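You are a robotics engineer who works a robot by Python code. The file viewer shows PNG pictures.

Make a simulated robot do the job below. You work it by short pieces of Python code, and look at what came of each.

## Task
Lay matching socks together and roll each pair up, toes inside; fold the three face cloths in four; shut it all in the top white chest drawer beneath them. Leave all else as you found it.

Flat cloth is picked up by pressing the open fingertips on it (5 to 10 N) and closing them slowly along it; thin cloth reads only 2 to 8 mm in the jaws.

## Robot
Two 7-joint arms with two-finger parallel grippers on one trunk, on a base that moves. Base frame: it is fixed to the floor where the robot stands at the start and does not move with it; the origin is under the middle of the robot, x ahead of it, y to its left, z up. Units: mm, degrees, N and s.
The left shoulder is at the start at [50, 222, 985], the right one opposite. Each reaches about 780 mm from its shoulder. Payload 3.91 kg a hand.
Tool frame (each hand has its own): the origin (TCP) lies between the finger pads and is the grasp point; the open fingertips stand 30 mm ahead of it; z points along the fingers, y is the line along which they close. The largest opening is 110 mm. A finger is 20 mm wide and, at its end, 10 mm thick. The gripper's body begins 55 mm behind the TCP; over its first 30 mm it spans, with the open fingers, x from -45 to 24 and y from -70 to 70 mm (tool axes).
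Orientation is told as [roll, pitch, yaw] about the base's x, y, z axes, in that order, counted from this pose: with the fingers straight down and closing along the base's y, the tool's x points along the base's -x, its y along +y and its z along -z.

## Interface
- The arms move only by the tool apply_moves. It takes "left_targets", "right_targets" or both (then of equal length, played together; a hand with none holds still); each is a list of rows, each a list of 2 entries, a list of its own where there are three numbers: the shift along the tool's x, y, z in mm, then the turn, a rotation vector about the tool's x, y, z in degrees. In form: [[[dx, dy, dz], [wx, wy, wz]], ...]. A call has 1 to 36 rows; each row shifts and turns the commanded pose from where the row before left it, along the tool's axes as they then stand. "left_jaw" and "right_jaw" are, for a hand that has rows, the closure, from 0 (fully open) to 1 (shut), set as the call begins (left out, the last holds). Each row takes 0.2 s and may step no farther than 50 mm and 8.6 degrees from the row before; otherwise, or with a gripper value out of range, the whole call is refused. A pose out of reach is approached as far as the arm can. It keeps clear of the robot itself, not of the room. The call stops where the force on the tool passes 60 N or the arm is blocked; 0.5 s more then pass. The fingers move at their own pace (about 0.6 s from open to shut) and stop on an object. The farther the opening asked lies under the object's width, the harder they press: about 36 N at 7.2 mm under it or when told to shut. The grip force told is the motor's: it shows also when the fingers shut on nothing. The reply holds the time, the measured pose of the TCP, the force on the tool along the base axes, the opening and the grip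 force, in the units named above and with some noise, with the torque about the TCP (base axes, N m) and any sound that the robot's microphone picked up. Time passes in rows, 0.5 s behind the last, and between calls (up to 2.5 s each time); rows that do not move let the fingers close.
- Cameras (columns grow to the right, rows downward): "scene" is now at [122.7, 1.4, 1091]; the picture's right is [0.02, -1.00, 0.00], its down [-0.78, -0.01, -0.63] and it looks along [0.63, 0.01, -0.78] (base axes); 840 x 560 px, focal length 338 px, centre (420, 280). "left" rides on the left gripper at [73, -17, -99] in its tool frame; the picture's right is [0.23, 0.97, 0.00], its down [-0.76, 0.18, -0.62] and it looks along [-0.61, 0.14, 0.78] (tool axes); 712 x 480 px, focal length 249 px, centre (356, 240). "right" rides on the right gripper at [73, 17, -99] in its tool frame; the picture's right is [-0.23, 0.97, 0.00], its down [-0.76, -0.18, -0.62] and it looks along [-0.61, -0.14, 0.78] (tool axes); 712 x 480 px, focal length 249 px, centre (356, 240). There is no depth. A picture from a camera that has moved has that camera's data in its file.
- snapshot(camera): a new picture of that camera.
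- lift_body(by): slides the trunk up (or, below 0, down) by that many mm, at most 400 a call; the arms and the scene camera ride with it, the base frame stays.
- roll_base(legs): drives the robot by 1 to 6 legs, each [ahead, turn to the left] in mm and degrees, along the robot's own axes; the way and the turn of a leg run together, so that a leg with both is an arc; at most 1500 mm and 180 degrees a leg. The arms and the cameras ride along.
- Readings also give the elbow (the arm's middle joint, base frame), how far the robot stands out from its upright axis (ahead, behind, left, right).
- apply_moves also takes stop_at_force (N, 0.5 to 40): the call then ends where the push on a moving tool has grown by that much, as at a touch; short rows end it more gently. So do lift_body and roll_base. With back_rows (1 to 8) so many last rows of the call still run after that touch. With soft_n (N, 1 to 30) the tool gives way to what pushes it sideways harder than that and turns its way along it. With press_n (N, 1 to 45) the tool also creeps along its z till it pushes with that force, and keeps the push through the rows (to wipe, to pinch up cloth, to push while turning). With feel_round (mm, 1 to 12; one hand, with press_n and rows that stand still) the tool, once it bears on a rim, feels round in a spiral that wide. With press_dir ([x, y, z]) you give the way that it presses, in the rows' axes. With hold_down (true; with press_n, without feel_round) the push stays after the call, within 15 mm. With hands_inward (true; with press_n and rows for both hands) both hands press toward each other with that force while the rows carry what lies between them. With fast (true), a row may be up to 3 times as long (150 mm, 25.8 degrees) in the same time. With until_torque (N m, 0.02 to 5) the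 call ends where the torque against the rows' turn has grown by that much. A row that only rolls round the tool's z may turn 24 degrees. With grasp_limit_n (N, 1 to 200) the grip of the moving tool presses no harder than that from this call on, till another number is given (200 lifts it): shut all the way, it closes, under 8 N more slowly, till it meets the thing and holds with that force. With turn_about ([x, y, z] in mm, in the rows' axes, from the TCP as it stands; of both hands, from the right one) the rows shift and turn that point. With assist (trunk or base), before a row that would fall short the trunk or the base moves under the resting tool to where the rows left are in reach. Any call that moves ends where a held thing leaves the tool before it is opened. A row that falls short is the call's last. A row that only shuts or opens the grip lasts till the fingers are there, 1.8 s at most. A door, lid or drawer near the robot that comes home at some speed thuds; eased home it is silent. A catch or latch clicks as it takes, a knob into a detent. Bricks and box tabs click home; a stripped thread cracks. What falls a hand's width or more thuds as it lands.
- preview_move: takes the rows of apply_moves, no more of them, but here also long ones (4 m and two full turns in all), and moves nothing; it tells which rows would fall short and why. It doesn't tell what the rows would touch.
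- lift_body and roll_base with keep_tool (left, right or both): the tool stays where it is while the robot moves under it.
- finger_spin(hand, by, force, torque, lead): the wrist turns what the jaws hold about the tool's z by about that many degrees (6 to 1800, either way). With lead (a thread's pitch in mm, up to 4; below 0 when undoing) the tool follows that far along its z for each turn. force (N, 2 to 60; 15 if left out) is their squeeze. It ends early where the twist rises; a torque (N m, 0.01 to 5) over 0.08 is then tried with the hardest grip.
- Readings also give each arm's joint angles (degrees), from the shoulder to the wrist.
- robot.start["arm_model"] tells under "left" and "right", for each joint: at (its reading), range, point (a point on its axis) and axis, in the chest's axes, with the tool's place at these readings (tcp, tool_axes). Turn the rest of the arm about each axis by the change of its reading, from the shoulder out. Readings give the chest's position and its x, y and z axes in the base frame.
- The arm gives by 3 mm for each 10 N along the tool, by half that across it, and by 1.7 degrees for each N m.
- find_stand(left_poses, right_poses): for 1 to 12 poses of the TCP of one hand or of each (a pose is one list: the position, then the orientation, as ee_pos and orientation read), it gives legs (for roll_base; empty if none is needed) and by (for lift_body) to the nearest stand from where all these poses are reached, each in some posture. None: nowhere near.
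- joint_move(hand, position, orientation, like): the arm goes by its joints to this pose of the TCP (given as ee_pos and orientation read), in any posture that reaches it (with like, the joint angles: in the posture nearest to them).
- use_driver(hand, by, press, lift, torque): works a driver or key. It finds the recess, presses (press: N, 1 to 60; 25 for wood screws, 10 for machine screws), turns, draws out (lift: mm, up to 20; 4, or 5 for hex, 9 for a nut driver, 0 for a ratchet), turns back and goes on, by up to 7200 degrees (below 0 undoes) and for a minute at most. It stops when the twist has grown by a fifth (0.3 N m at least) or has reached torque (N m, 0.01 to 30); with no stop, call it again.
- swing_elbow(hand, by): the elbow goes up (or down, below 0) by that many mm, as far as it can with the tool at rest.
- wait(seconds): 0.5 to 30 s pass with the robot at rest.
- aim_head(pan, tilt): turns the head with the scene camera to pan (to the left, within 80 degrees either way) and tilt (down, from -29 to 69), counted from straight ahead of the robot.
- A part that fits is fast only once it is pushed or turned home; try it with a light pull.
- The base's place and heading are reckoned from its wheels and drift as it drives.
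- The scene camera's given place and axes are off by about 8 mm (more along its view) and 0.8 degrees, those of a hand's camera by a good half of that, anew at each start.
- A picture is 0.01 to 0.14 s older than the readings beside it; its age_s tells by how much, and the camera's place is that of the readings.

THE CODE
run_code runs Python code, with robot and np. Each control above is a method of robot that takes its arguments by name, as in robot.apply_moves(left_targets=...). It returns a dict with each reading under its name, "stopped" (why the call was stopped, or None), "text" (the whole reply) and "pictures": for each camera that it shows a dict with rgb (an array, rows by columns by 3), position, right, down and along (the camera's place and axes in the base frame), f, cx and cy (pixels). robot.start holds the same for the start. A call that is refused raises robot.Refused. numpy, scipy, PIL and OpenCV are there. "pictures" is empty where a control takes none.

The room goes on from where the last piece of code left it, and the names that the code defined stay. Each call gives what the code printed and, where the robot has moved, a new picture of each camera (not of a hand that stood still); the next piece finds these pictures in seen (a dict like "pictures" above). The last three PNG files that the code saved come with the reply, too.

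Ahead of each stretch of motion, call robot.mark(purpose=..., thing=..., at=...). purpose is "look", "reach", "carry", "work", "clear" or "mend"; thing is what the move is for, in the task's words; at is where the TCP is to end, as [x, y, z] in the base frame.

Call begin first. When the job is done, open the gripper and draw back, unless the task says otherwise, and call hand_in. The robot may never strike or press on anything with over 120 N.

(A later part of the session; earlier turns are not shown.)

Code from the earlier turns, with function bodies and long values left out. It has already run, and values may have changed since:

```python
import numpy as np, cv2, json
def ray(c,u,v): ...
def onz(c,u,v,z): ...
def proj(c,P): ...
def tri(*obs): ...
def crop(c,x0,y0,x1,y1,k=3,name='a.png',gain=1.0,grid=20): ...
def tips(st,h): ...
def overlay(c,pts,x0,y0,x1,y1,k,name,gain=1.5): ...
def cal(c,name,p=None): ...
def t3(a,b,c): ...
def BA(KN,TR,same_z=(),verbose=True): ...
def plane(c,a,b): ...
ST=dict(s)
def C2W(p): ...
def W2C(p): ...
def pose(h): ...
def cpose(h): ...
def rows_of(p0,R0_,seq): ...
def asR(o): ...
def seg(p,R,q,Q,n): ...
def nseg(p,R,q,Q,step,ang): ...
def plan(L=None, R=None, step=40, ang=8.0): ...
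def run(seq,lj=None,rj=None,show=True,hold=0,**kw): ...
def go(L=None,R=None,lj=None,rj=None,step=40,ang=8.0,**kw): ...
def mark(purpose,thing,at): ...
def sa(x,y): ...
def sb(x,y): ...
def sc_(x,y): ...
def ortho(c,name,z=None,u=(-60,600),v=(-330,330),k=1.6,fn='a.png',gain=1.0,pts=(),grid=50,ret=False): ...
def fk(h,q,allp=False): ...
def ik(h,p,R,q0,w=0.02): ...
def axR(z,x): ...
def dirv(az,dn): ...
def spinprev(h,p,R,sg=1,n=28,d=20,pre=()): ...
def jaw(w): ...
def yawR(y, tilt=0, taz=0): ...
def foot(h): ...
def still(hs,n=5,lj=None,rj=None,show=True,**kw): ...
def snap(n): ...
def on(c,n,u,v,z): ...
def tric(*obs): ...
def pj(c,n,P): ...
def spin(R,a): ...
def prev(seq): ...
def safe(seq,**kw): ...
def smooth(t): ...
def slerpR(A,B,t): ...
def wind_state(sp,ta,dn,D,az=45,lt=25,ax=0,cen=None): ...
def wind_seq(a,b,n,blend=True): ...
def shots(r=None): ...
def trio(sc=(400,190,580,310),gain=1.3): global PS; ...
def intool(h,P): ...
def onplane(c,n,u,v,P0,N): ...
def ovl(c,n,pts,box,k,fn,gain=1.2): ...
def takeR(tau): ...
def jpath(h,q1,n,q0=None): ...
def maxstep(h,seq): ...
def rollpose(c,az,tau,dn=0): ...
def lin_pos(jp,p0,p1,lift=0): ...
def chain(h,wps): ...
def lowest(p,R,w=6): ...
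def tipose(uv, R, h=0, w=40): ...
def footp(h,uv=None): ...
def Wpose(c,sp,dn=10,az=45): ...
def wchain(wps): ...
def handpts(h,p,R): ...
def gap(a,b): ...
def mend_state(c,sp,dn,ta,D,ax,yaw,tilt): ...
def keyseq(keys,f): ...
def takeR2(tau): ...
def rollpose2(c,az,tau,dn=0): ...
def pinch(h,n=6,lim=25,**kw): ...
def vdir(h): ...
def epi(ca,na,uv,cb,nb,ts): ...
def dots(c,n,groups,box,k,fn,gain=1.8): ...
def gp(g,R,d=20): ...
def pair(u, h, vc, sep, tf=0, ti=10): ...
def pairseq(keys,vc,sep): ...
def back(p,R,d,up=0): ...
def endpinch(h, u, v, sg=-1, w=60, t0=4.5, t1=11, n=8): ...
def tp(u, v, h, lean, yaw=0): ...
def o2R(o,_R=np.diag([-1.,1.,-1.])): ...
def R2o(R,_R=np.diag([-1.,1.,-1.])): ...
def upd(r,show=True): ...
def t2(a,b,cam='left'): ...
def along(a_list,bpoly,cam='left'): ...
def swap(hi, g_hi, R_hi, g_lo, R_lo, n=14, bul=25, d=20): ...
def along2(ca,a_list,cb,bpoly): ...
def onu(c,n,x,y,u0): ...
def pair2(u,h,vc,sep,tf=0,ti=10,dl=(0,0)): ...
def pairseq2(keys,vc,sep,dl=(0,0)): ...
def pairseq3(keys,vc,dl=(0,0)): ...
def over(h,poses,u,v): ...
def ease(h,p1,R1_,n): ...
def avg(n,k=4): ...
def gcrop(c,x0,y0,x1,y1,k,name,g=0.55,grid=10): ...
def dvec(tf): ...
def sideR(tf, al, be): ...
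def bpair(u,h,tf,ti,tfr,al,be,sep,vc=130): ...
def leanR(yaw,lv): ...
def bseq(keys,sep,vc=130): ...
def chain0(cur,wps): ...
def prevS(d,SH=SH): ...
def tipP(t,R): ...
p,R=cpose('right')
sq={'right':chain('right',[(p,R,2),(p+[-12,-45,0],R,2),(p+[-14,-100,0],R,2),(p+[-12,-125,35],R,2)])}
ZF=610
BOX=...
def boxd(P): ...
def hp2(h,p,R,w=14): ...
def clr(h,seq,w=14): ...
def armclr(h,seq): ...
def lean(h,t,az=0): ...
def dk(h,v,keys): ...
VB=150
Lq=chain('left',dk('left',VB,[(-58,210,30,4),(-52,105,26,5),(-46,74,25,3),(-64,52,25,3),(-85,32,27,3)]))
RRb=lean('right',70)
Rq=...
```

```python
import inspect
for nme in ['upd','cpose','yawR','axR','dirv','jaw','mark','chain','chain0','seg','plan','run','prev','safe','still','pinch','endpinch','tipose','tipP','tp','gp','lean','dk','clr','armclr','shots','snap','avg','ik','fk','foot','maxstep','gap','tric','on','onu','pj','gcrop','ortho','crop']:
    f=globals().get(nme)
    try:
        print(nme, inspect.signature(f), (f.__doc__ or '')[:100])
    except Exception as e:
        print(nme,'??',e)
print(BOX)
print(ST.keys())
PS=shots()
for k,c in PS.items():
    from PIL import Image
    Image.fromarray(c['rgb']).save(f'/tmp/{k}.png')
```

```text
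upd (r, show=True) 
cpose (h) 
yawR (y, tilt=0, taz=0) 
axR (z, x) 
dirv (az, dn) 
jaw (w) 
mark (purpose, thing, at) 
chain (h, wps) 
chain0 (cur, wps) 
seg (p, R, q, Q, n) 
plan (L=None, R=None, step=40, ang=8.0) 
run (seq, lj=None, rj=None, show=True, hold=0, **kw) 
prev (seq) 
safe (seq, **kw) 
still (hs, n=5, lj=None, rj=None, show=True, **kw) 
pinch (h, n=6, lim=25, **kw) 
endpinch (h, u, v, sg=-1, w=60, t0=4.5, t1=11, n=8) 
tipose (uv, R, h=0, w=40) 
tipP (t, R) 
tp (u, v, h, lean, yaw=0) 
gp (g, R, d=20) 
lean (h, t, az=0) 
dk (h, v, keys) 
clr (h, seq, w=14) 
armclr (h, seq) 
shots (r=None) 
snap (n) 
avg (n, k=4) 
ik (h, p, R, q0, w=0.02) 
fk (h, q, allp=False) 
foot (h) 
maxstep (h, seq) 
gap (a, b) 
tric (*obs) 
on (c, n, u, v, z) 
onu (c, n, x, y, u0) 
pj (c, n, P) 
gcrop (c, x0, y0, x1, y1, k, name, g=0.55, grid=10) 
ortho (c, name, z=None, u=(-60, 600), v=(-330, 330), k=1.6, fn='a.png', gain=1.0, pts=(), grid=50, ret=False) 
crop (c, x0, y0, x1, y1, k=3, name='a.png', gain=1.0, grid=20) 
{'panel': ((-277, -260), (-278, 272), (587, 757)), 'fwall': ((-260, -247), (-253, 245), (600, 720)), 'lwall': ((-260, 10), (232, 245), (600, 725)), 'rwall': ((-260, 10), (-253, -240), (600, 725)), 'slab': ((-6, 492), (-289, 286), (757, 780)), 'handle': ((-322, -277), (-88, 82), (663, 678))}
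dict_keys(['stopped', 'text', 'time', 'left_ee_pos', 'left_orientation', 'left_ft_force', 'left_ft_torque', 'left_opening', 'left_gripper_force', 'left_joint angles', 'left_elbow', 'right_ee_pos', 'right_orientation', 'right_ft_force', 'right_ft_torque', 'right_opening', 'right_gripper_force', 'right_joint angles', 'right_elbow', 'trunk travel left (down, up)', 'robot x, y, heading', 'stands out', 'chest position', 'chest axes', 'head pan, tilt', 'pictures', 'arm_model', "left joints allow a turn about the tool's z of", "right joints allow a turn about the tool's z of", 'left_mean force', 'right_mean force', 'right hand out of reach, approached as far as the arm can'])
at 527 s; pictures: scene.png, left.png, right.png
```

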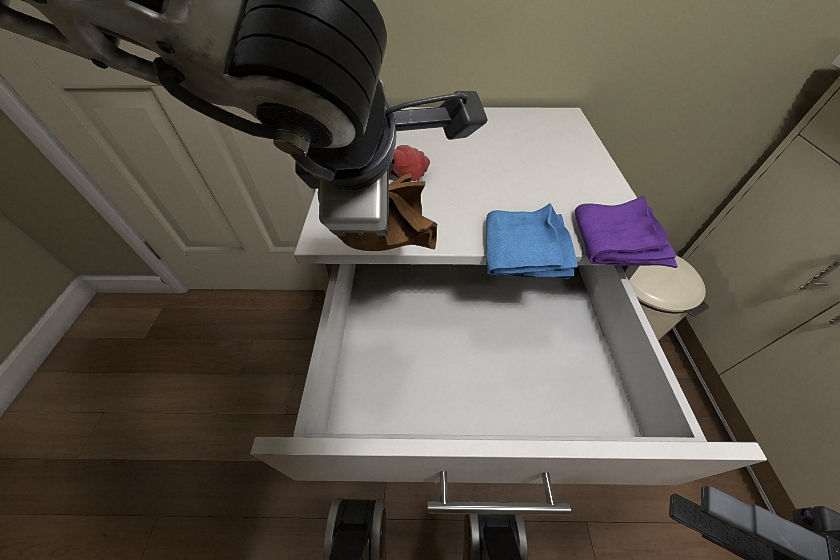

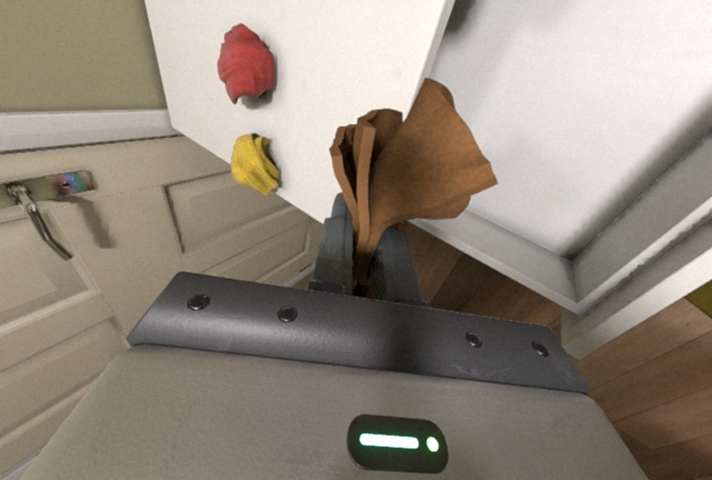

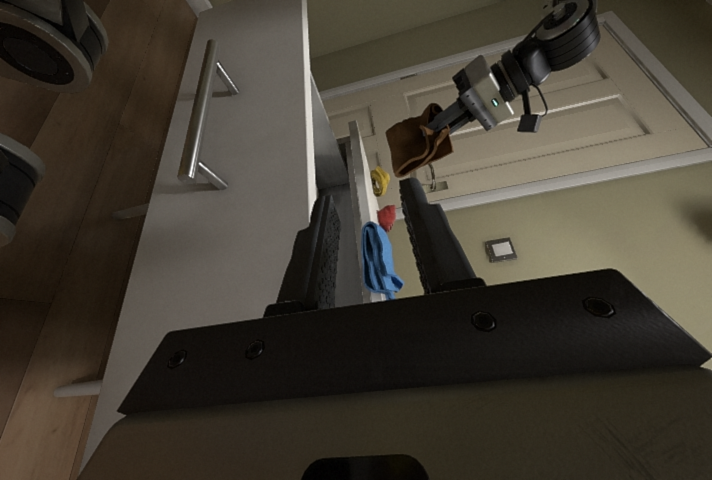

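```python
import dis
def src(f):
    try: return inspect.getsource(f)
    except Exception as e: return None
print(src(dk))
for h in ['left','right']:
    p,R=cpose(h); print(h,p.round(1),R.round(2).tolist(), ST[h+'_opening'], ST[h+'_joint angles'])
print(ST['trunk travel left (down, up)'], ST['chest position'])
w=dk('left',150,[(-58,210,30,4),(-52,105,26,5),(-46,74,25,3),(-64,52,25,3),(-85,32,27,3)])
for a in w: print(a[0].round(1),a[1].round(2).tolist(),a[2])
Lq=chain('left',w); print(type(Lq),len(Lq),type(Lq[0]),Lq[0])
print(clr('left',Lq))
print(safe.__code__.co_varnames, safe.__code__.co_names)
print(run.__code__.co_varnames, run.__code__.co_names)
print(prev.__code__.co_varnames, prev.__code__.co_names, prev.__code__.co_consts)
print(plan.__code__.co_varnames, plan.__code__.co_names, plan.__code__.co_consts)
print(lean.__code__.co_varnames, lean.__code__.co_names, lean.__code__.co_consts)
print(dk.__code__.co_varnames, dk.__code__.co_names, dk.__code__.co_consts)
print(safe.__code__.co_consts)
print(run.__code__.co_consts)
```

```text
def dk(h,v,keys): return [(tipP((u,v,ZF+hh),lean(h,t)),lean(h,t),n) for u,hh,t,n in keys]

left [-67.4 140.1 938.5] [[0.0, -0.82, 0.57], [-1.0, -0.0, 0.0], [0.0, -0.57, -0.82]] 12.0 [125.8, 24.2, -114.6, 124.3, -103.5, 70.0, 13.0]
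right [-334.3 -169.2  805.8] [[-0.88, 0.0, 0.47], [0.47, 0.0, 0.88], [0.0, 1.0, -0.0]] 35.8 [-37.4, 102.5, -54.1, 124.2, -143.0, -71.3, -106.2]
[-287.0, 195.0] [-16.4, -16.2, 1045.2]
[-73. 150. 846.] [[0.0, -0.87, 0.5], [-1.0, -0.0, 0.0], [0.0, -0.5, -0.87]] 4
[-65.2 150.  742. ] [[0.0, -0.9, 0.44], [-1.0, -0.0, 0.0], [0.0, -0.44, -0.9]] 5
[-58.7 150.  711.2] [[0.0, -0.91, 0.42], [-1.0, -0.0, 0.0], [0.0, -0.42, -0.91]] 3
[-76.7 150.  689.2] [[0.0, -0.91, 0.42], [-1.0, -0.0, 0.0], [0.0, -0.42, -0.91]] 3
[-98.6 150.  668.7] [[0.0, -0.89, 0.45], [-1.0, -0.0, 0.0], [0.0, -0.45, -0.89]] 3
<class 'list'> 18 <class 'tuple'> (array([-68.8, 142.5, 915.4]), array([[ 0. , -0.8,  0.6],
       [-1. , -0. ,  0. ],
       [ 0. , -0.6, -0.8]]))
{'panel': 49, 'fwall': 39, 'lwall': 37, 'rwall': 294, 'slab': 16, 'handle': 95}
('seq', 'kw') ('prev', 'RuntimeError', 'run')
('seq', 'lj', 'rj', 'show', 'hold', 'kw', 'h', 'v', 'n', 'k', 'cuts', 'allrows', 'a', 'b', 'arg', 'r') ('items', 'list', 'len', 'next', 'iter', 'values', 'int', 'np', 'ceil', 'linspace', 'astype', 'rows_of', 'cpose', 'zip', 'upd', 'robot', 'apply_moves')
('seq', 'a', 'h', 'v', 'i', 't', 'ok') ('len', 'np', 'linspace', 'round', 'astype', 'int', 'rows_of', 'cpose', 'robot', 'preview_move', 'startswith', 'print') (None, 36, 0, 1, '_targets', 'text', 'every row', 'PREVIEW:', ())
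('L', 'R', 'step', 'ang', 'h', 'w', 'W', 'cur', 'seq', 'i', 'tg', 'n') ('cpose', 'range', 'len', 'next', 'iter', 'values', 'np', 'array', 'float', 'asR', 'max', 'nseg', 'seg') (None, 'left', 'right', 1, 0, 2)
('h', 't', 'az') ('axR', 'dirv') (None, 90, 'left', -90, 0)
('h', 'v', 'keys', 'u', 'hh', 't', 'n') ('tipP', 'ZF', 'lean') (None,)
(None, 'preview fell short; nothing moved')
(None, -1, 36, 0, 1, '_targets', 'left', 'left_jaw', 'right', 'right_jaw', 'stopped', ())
at 527 s; pictures: none, as the robot has not moved
```

```python
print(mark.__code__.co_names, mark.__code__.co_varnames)
mark('carry','brown face cloth',tipP((-98,150,ZF+13),lean('left',30)))
r=safe({'left':Lq})
```

```text
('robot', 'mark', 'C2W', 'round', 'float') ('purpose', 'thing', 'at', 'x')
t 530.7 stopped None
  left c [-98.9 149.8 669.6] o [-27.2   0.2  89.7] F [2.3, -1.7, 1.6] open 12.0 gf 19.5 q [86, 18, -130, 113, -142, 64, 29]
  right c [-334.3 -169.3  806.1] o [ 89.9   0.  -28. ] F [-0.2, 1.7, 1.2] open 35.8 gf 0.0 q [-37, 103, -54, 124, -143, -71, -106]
at 531 s; pictures: scene, left
```

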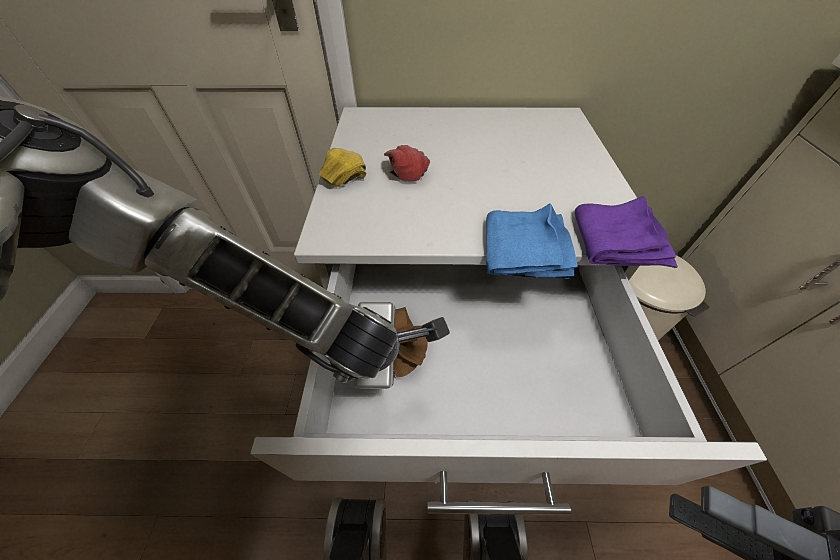

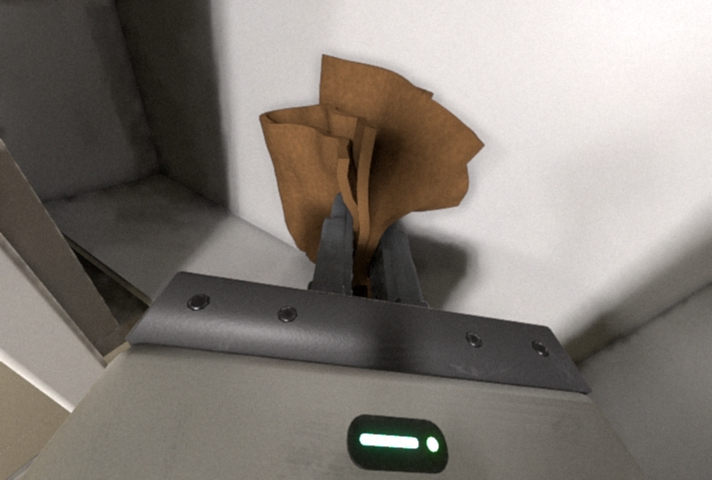

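```python
PS=shots()
c=PS['left']
for xy in [(322,55),(432,92),(483,145),(465,205),(262,118),(320,105),(305,258),(400,220)]:
    print(xy,[np.round(on(c,'left',*xy,z),0).tolist() for z in (615,635)])
gcrop(c,220,20,520,320,3,'a.png',g=0.8)
gcrop(PS['scene'],330,280,480,400,6,'b.png',g=0.7)
```

```text
(322, 55) [[-27.0, 82.0, 615.0], [-40.0, 81.0, 635.0]]
(432, 92) [[-95.0, 83.0, 615.0], [-99.0, 82.0, 635.0]]
(483, 145) [[-130.0, 99.0, 615.0], [-129.0, 95.0, 635.0]]
(465, 205) [[-137.0, 132.0, 615.0], [-135.0, 124.0, 635.0]]
(262, 118) [[18.0, 130.0, 615.0], [-1.0, 122.0, 635.0]]
(320, 105) [[-30.0, 108.0, 615.0], [-42.0, 103.0, 635.0]]
(305, 258) [[-34.0, 240.0, 615.0], [-46.0, 218.0, 635.0]]
(400, 220) [[-104.0, 160.0, 615.0], [-107.0, 148.0, 635.0]]
at 531 s; pictures: a.png, b.png
```

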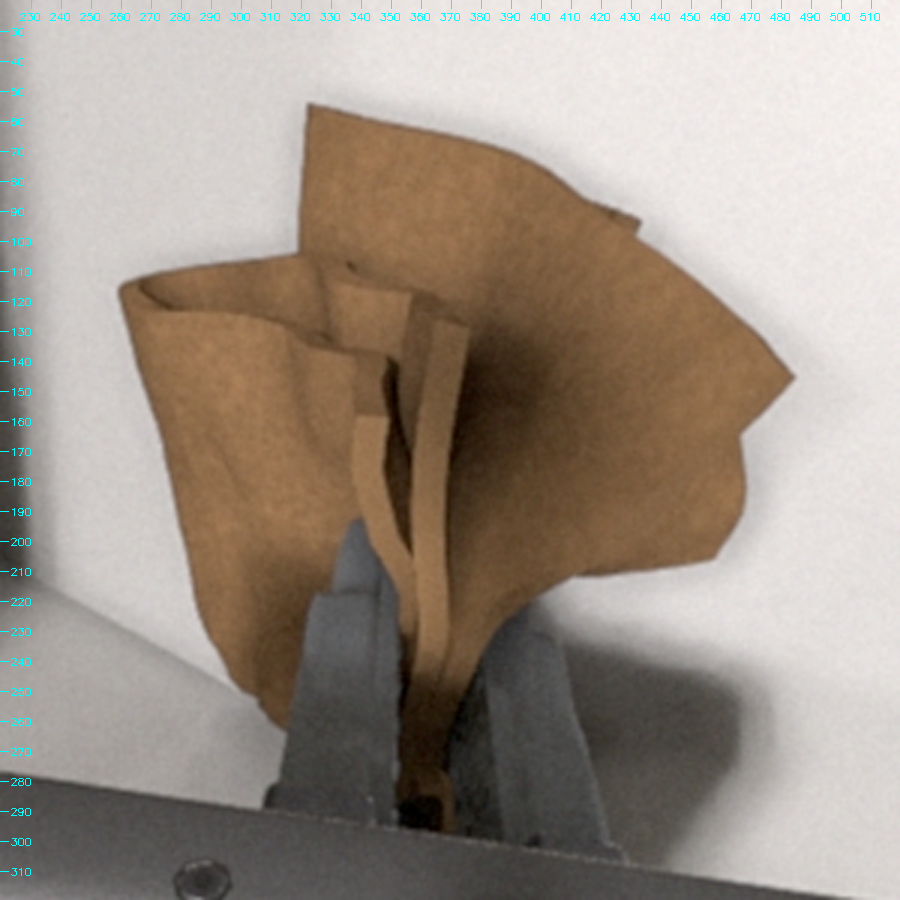

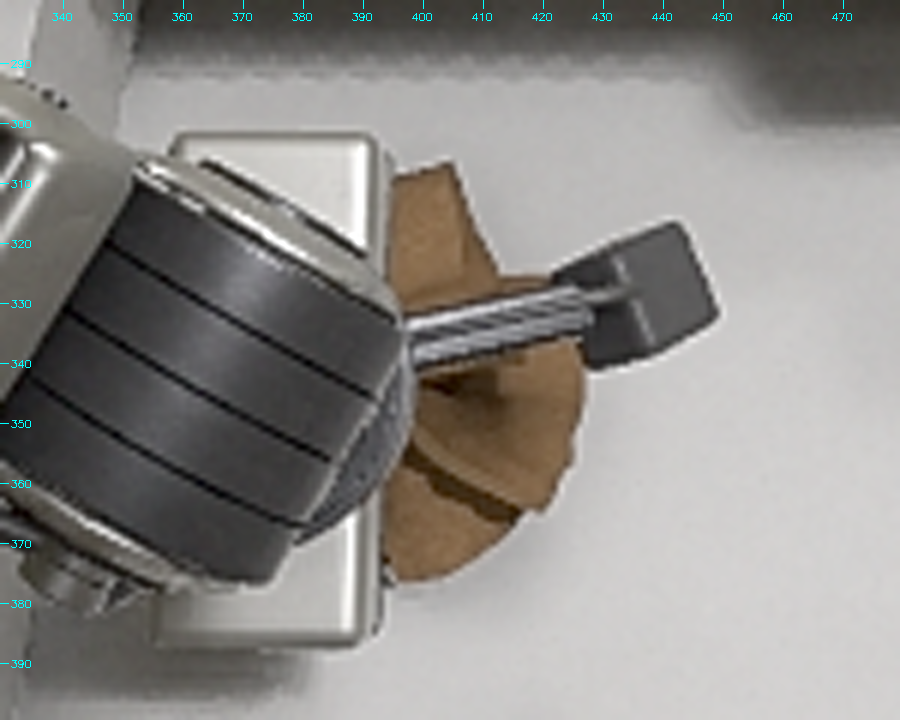

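```python
for k in [(-98,13,30),(-110,14,25),(-115,14,22),(-125,14,18),(-135,14,15),(-145,14,10)]:
    s=chain('left',dk('left',150,[k+(3,)]))
    print(k,clr('left',s[-1:],14),clr('left',s[-1:],40),armclr('left',s))
```

```text
(-98, 13, 30) {'panel': 25, 'fwall': 18, 'lwall': 37, 'rwall': 294, 'slab': 78, 'handle': 72} {'panel': 25, 'fwall': 18, 'lwall': 37, 'rwall': 294, 'slab': 78, 'handle': 72} (76, array([  82.,   16., -132.,  113., -150.,   68.,   35.]), array([-149.,  370.,  991.]))
(-110, 14, 25) {'panel': 27, 'fwall': 14, 'lwall': 37, 'rwall': 294, 'slab': 80, 'handle': 73} {'panel': 27, 'fwall': 14, 'lwall': 37, 'rwall': 294, 'slab': 80, 'handle': 73} (87, array([  83.,   17., -131.,  113., -143.,   65.,   32.]), array([-148.,  374.,  998.]))
(-115, 14, 22) {'panel': 27, 'fwall': 16, 'lwall': 37, 'rwall': 294, 'slab': 80, 'handle': 74} {'panel': 27, 'fwall': 16, 'lwall': 37, 'rwall': 294, 'slab': 80, 'handle': 74} (94, array([  84.,   17., -131.,  113., -140.,   63.,   29.]), array([-148.,  375., 1002.]))
(-125, 14, 18) {'panel': 25, 'fwall': 16, 'lwall': 37, 'rwall': 294, 'slab': 84, 'handle': 72} {'panel': 25, 'fwall': 16, 'lwall': 37, 'rwall': 294, 'slab': 84, 'handle': 72} (101, array([  85.,   18., -130.,  113., -134.,   61.,   26.]), array([-148.,  377., 1006.]))
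(-135, 14, 15) {'panel': 21, 'fwall': 13, 'lwall': 37, 'rwall': 294, 'slab': 89, 'handle': 69} {'panel': 21, 'fwall': 13, 'lwall': 37, 'rwall': 294, 'slab': 89, 'handle': 69} (104, array([  85.,   18., -130.,  114., -131.,   60.,   24.]), array([-148.,  378., 1007.]))
(-145, 14, 10) {'panel': 21, 'fwall': 14, 'lwall': 37, 'rwall': 294, 'slab': 89, 'handle': 67} {'panel': 21, 'fwall': 14, 'lwall': 37, 'rwall': 294, 'slab': 89, 'handle': 67} (112, array([  86.,   18., -129.,  113., -124.,   58.,   19.]), array([-148.,  381., 1011.]))
at 531 s; pictures: none, as the robot has not moved
```

```python
s=chain('left',dk('left',150,[(-98,24,26,2),(-110,18,24,2)]))
r=safe({'left':s})
PS=shots()
gcrop(PS['left'],200,20,520,320,3,'a.png',g=0.8)
gcrop(PS['scene'],330,280,480,400,6,'b.png',g=0.7)
```

```text
t 532.2 stopped None
  left c [-118.7  149.9  661.7] o [-25.6  -0.1  90.2] F [6.1, -0.1, 14.5] open 13.0 gf 22.5 q [85, 17, -131, 114, -142, 66, 32]
  right c [-334.6 -169.3  805.9] o [ 89.9  -0.1 -28. ] F [-0.4, 2.7, 1.0] open 35.8 gf 0.1 q [-37, 103, -54, 124, -143, -71, -106]
at 532 s; pictures: scene, left, a.png, b.png
```

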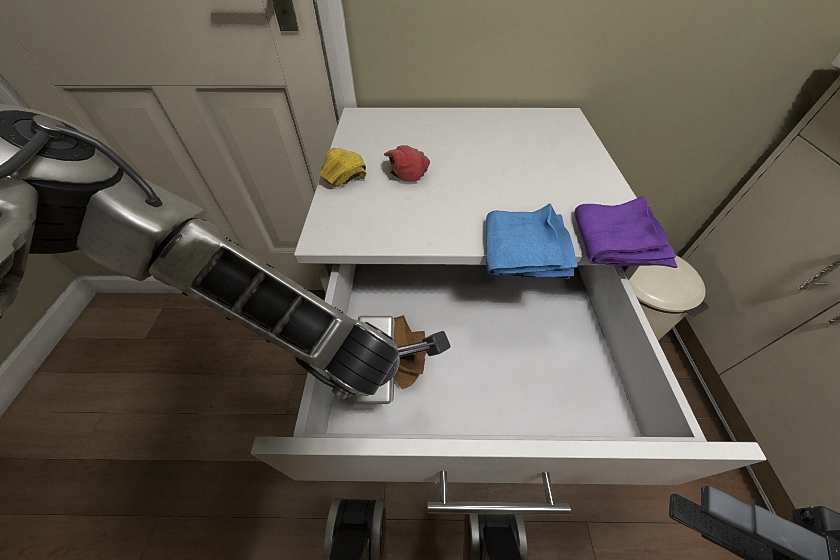

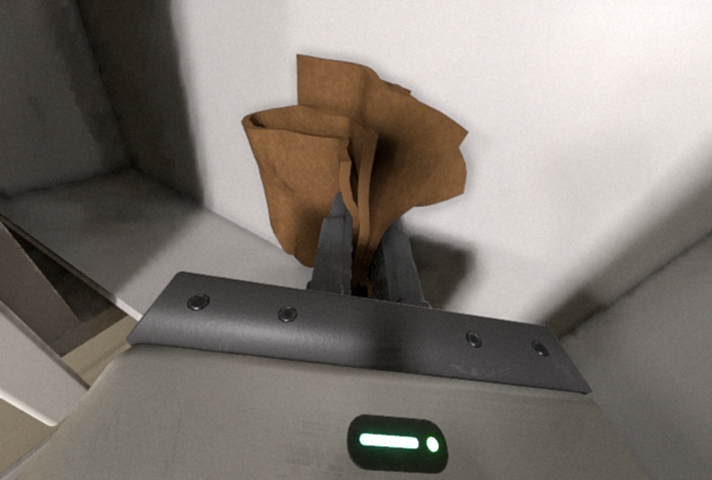

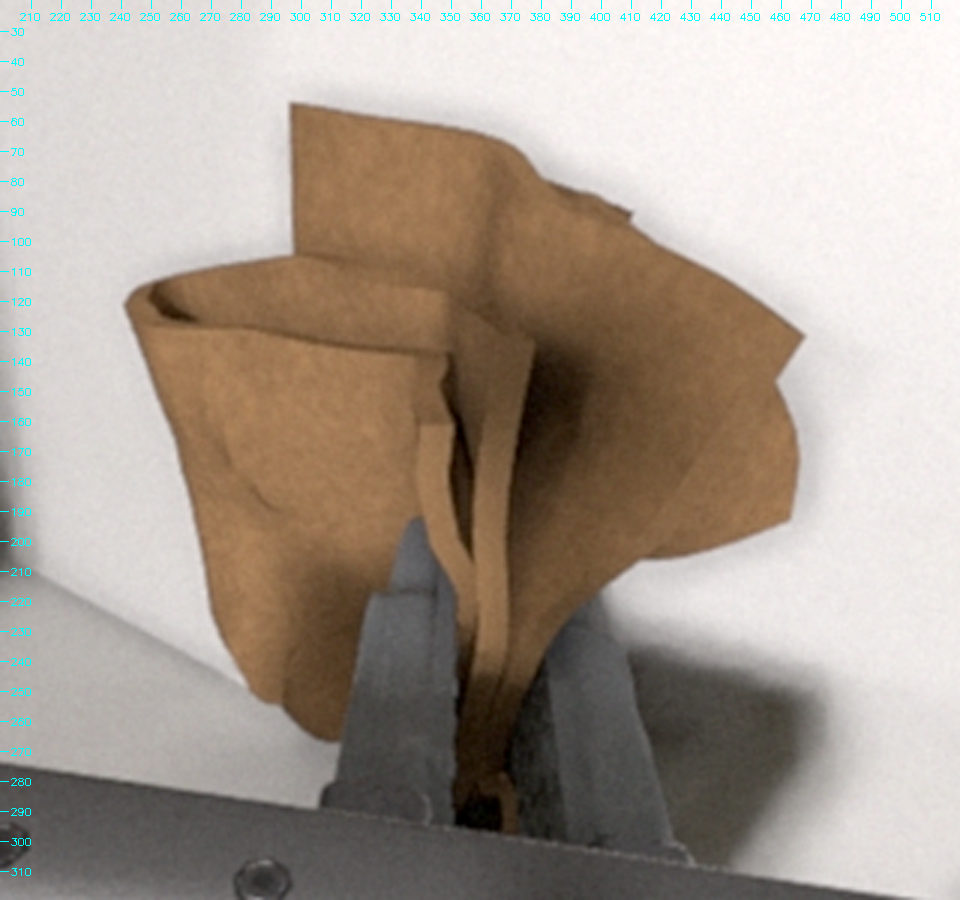

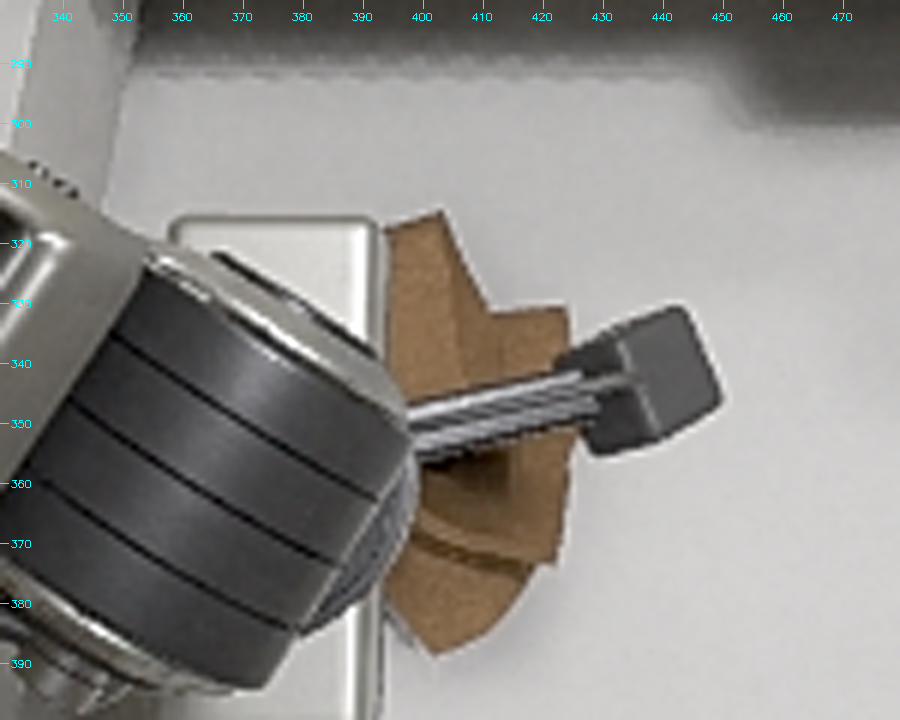

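```python
print(ST['left_ft_force'],ST['left_ft_torque'])
c=PS['left']
for nm,xy,xy2 in [('far-right low',(297,54),(424,331)),('near-right L3',(467,132),(422,373)),('L4 pt',(462,192),(402,388)),('far-right up',(243,120),(403,315))]:
    print(nm,tric((c,'left',*xy),(PS['scene'],'scene',*xy2)))
```

```text
[6.1, -0.1, 14.5] [0.47, -0.39, -0.07]
far-right low (array([-46. ,  85.1, 625.1]), [0.8, 0.8])
near-right L3 (array([-141.4,   88. ,  659.8]), [0.3, 0.3])
L4 pt (array([-151.9,  120. ,  625.1]), [0.4, 0.4])
far-right up (array([-21.6, 123.5, 639.5]), [0.6, 0.6])
at 532 s; pictures: none, as the robot has not moved
```

```python
keys=[(-110,31,24,2),(-120,38,19,3),(-128,70,15,3),(-120,130,18,3),(-100,215,25,4)]
s=chain('left',dk('left',150,keys))
print(clr('left',s,40))
mark('clear','brown face cloth',s[-1][0])
r=safe({'left':s},lj=jaw(40))
PS=shots()
gcrop(PS['scene'],320,280,480,410,6,'b.png',g=0.7)
```

```text
{'panel': 28, 'fwall': 22, 'lwall': 37, 'rwall': 293, 'slab': 75, 'handle': 79}
t 535.5 stopped None
  left c [-110.7  150.9  846.4] o [-23.2   0.1  89.7] F [0.6, -1.7, -1.8] open 40.1 gf 0.0 q [112, 26, -117, 128, -108, 70, 16]
  right c [-334.3 -169.2  806.1] o [ 89.9   0.  -28. ] F [-1.2, 0.2, 1.0] open 35.8 gf 0.2 q [-37, 102, -54, 124, -143, -71, -106]
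at 536 s; pictures: scene, left, b.png
```

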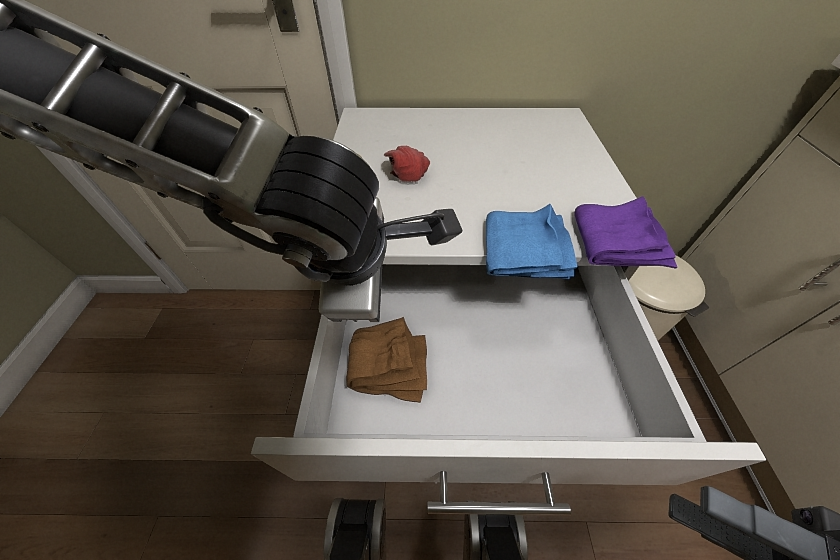

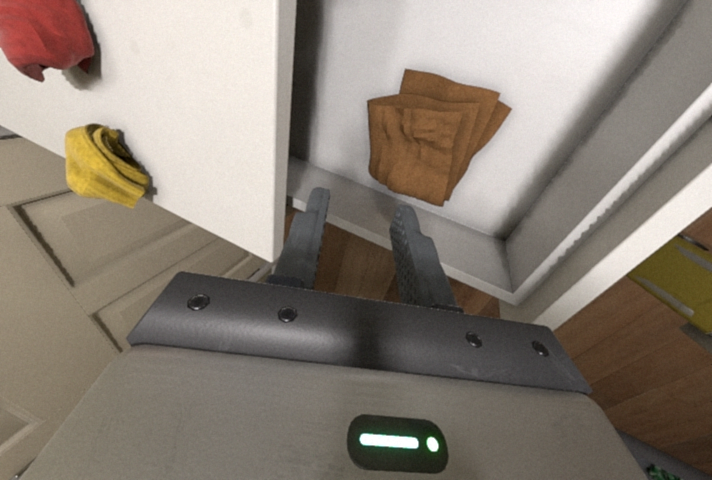

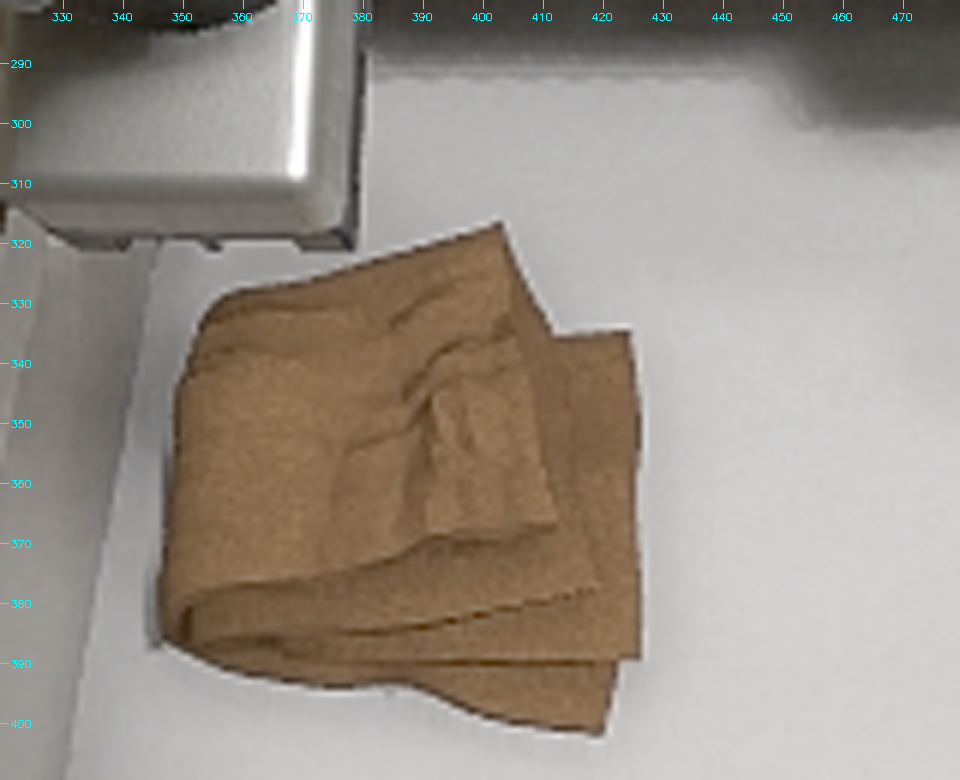

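```python
c=PS['left']
gcrop(c,350,50,530,220,5,'a.png',g=0.7)
ortho(PS['scene'],'scene',z=628,u=(-250,10),v=(20,260),k=3.5,fn='b.png',gain=1.4,grid=20)
ortho(PS['left'],'left',z=628,u=(-250,10),v=(20,260),k=3.5,fn='c.png',gain=1.2,grid=20)
```

```text
at 536 s; pictures: a.png, b.png, c.png
```

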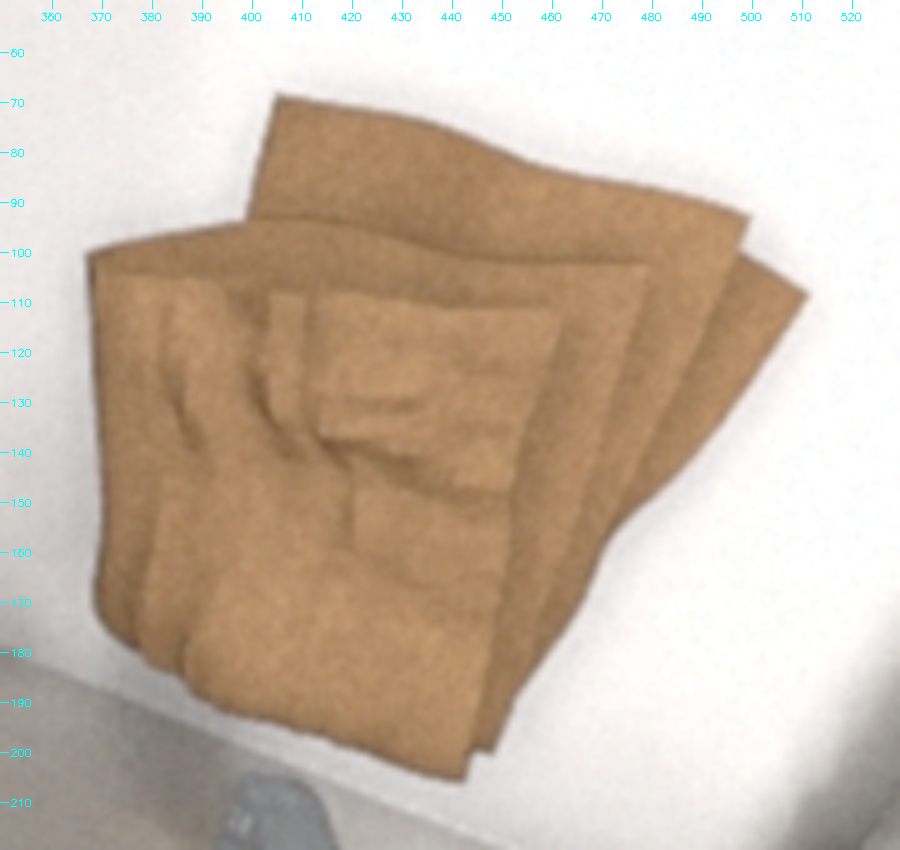

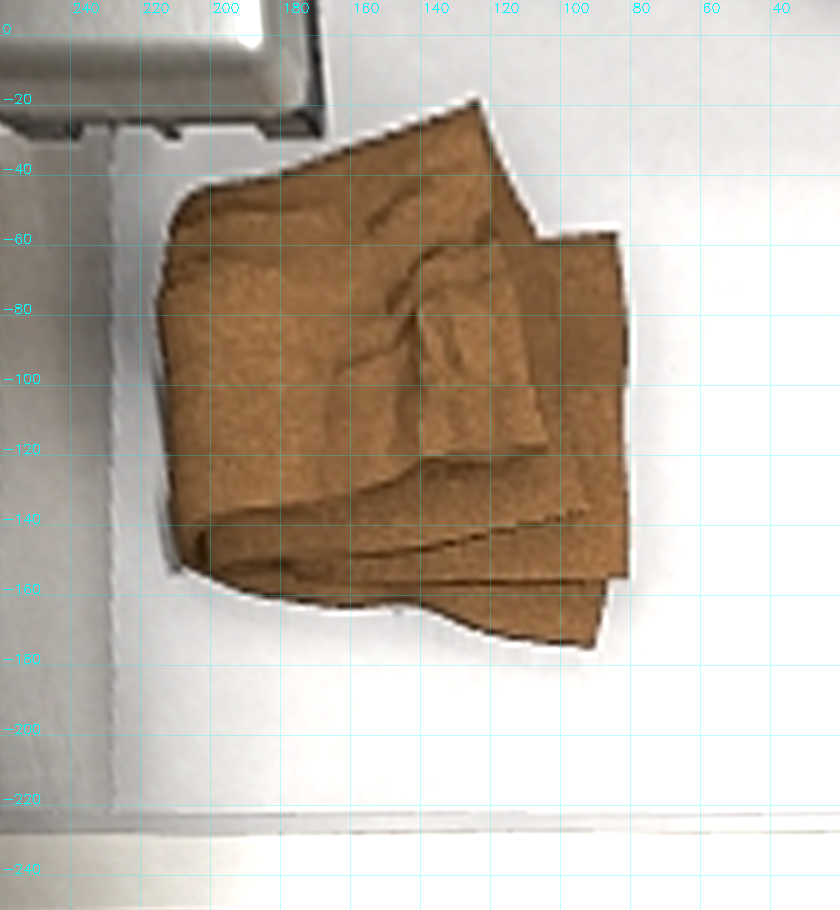

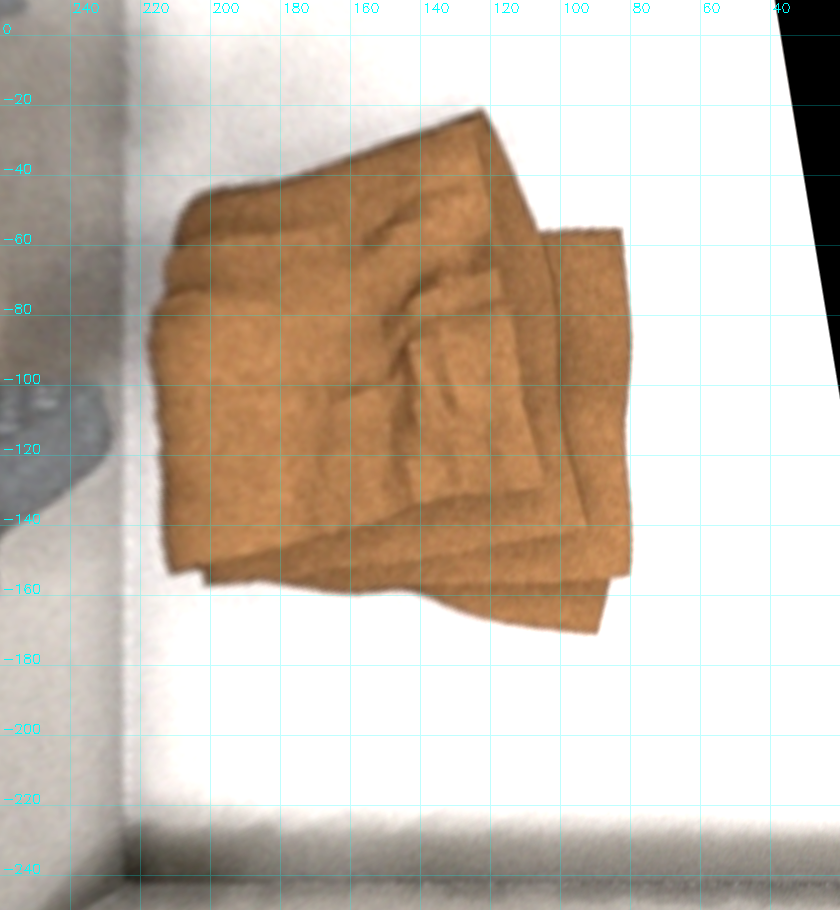

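```python
c=PS['left'];sc=PS['scene']
for nm,xy,xy2 in [('far-right low',(405,68.5),(424.5,334.7)),('L3',(499.5,93),(426.3,389.3)),('L4',(511,108.5),(420,402)),('far-right up',(367,100),(403.3,316.5)),('L1',(462,112),(412.3,367)),('L2',(479,102.5),(419,377.5))]:
    print(nm,tric((c,'left',*xy),(sc,'scene',*xy2)))
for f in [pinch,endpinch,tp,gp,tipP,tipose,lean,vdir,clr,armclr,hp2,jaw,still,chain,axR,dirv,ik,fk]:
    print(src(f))
```

```text
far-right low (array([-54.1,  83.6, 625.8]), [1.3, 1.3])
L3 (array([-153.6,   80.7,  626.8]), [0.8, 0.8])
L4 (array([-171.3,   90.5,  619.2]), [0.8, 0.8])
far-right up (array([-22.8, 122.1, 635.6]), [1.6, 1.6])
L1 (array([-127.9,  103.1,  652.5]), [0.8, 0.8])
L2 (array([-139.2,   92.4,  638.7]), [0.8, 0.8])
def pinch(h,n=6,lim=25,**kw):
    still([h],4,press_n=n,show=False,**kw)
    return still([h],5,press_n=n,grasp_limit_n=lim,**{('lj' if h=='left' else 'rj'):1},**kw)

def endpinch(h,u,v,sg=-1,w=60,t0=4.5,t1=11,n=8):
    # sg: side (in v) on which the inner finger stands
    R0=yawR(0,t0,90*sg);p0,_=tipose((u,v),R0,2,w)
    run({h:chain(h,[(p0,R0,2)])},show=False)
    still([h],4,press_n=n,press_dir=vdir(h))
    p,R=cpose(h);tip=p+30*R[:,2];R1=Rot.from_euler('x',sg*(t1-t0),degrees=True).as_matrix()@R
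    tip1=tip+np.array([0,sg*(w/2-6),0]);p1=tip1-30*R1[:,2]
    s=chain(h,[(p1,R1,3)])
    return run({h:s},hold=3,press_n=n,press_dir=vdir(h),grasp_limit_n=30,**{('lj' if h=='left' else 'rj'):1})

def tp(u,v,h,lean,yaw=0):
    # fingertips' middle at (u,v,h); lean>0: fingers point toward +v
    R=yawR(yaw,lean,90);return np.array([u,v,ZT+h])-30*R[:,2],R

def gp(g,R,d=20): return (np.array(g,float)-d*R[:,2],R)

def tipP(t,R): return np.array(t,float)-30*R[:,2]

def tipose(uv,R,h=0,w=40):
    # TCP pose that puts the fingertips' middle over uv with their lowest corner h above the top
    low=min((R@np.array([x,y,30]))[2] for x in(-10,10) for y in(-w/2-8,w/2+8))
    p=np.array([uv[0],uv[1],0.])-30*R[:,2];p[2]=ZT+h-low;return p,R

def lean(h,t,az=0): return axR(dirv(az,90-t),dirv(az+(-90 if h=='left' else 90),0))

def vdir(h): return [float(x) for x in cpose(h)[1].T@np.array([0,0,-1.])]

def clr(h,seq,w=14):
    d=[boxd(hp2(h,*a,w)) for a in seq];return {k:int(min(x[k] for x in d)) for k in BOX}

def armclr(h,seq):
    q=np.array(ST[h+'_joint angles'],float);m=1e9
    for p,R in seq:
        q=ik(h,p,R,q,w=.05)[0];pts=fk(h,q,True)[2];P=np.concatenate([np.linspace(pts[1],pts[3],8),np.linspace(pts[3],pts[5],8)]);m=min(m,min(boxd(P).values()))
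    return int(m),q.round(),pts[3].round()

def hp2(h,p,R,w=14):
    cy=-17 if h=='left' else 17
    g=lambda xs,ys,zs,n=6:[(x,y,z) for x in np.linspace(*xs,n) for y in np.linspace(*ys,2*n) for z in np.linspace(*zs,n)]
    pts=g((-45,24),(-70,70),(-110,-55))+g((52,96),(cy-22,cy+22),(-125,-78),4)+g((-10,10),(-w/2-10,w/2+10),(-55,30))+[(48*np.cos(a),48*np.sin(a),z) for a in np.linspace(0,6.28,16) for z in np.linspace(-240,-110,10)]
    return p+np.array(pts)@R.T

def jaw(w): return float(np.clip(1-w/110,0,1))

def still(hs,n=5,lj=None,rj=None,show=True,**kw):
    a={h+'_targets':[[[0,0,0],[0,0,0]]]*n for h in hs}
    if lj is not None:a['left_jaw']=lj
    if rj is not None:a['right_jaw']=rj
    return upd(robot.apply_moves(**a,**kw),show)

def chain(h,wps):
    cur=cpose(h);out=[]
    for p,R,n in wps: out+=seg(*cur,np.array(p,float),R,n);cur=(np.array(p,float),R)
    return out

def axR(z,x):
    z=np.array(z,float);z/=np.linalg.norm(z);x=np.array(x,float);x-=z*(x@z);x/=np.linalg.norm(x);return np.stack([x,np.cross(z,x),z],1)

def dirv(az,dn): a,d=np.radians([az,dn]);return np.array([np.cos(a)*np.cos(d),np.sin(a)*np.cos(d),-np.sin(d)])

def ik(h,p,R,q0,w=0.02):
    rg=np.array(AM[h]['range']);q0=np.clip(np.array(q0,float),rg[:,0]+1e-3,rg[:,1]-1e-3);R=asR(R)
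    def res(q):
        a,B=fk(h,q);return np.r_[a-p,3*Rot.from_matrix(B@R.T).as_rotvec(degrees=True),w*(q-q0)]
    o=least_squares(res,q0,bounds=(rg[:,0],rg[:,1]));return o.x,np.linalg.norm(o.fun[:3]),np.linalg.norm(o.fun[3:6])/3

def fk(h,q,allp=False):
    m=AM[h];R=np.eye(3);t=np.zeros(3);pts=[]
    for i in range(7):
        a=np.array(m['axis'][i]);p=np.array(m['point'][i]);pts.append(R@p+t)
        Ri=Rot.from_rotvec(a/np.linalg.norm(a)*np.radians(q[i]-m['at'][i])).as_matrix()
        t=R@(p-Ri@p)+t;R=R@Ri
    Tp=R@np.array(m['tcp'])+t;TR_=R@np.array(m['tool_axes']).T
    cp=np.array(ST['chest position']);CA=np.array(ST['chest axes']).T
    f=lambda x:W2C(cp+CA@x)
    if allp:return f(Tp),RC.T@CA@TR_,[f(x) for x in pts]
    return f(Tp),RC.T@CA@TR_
at 536 s; pictures: none, as the robot has not moved
```

```python
R5=lean('left',5)
s=chain('left',[(tipP((-120,125,740),lean('left',12)),lean('left',12),4),(tipP((-122,114,664),R5),R5,4)])
print(clr('left',s,50),armclr('left',s))
mark('mend','brown face cloth',s[-1][0])
r=safe({'left':s},lj=jaw(52))
PS=shots()
gcrop(PS['left'],230,80,500,320,3.5,'a.png',g=0.7)
```

```text
{'panel': 59, 'fwall': 52, 'lwall': 75, 'rwall': 262, 'slab': 53, 'handle': 101} (170, array([  90.,   14., -123.,  106., -106.,   59.,    8.]), array([-141.,  359., 1036.]))
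t 537.6 stopped None
  left c [-124.2  114.3  692.8] o [-4.9 -0.2 90.1] F [2.0, -1.5, 1.2] open 52.1 gf 0.0 q [90, 14, -122, 106, -106, 60, 7]
  right c [-334.3 -169.2  806.2] o [ 89.9   0.  -28. ] F [-0.3, -0.2, 0.5] open 35.8 gf 0.1 q [-37, 103, -54, 124, -143, -71, -106]
at 538 s; pictures: scene, left, a.png
```

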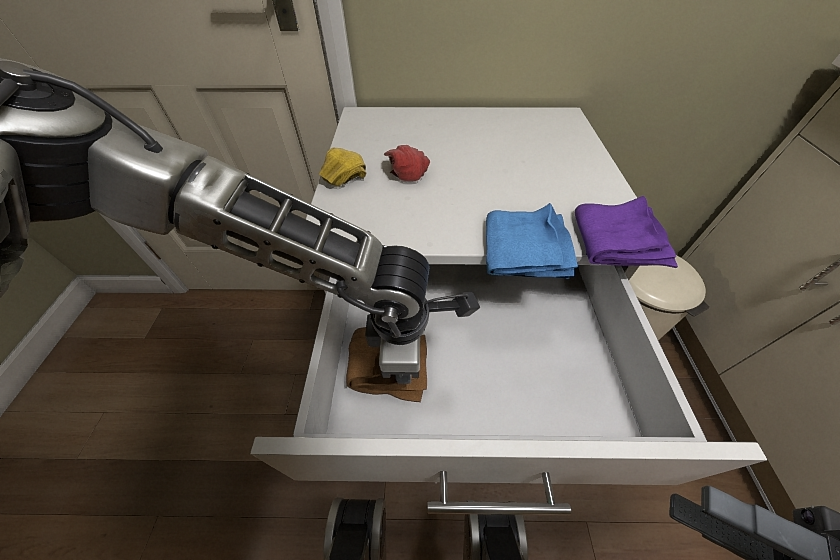

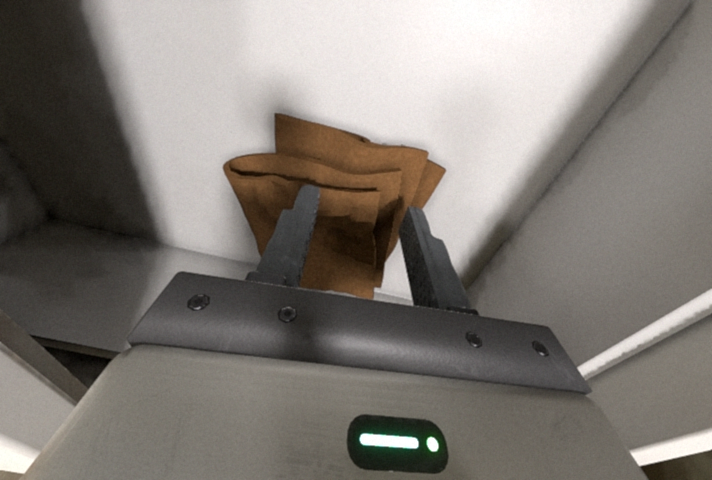

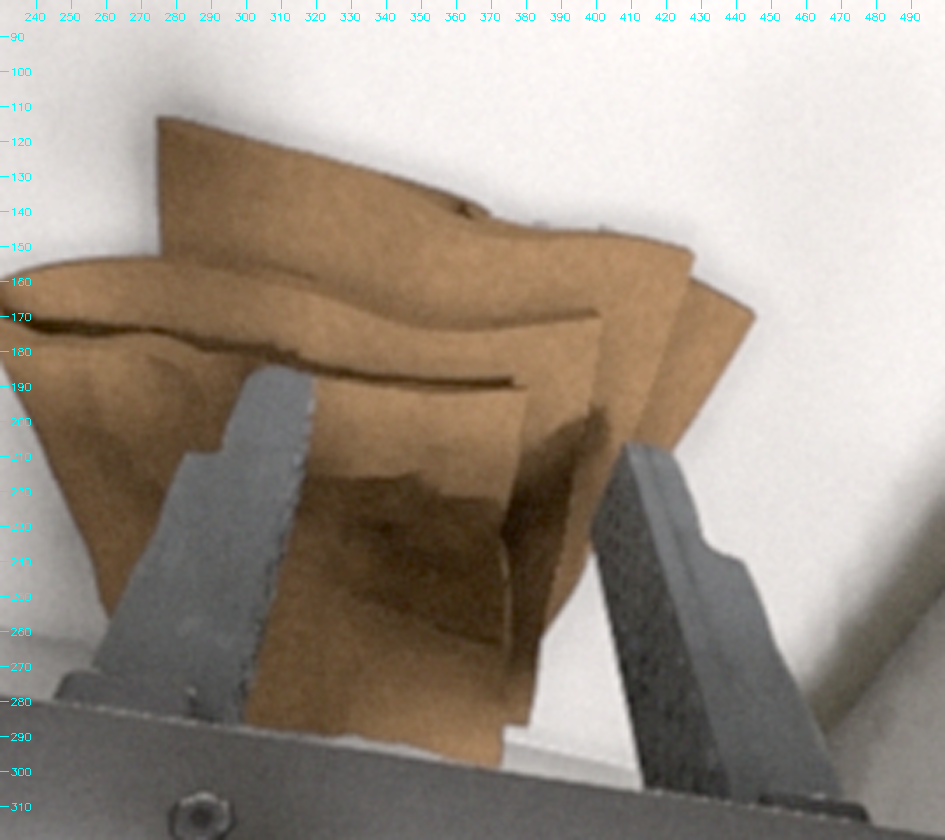

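```python
c2=PS['left']
for nm,xy,xy2 in [('far-right low',(405,68.5),(274.5,113)),('L3',(499.5,93),(428,152)),('L4',(511,108.5),(445.5,170)),('far-right up',(367,100),(223,163)),('L1',(462,112),(380.5,191)),('L2',(479,102.5),(401.5,170))]:
    print(nm,tric((c,'left',*xy),(c2,'left',*xy2)))
print(on(c2,'left',398,200,637),on(c2,'left',393,230,637),on(c2,'left',415,195,626),on(c2,'left',378,215,652))
```

```text
far-right low (array([-54.4,  82.6, 624.5]), [0.6, 0.6])
L3 (array([-153.5,   79.6,  632.5]), [0.4, 0.4])
L4 (array([-170.6,   89.1,  627.4]), [0.4, 0.4])
far-right up (array([-22.5, 121.2, 632.2]), [0.4, 0.4])
L1 (array([-128.9,  101.5,  656.9]), [1.0, 1.0])
L2 (array([-139.6,   91.2,  642.7]), [0.5, 0.5])
[-145.9  113.8  637. ] [-150.5  138.8  637. ] [-158.7  112.1  626. ] [-133.7  120.4  652. ]
at 538 s; pictures: none, as the robot has not moved
```

```python
p,R=cpose('left')
s=chain('left',[(p+np.array([-1,0,-20.]),R5,1),(p+np.array([-1,0,-44.]),R5,8)])
r=run({'left':s},stop_at_force=5)
PS=shots()
gcrop(PS['left'],200,60,500,320,3.2,'a.png',g=0.7)
```

```text
t 539.9 stopped stopped in row 6 (left hand): the force on the tool changed by as much as was asked; the commanded pose now lies on the row's line, as far along as the tool got
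  left c [-125.1  113.6  663.4] o [-5.2 -0.2 90.1] F [0.4, -1.4, 3.9] open 52.1 gf 0.1 q [86, 13, -125, 102, -109, 57, 8]
  right c [-334.6 -169.2  805.8] o [ 89.9   0.  -28. ] F [-0.8, 0.3, -0.9] open 35.8 gf 0.0 q [-37, 102, -54, 124, -143, -71, -106]
   stopped in row 6 (left hand): the force on the tool changed by as much as was asked; the commanded pose now lies on the row's line, as far along as the tool got
at 540 s; pictures: scene, left, a.png
```

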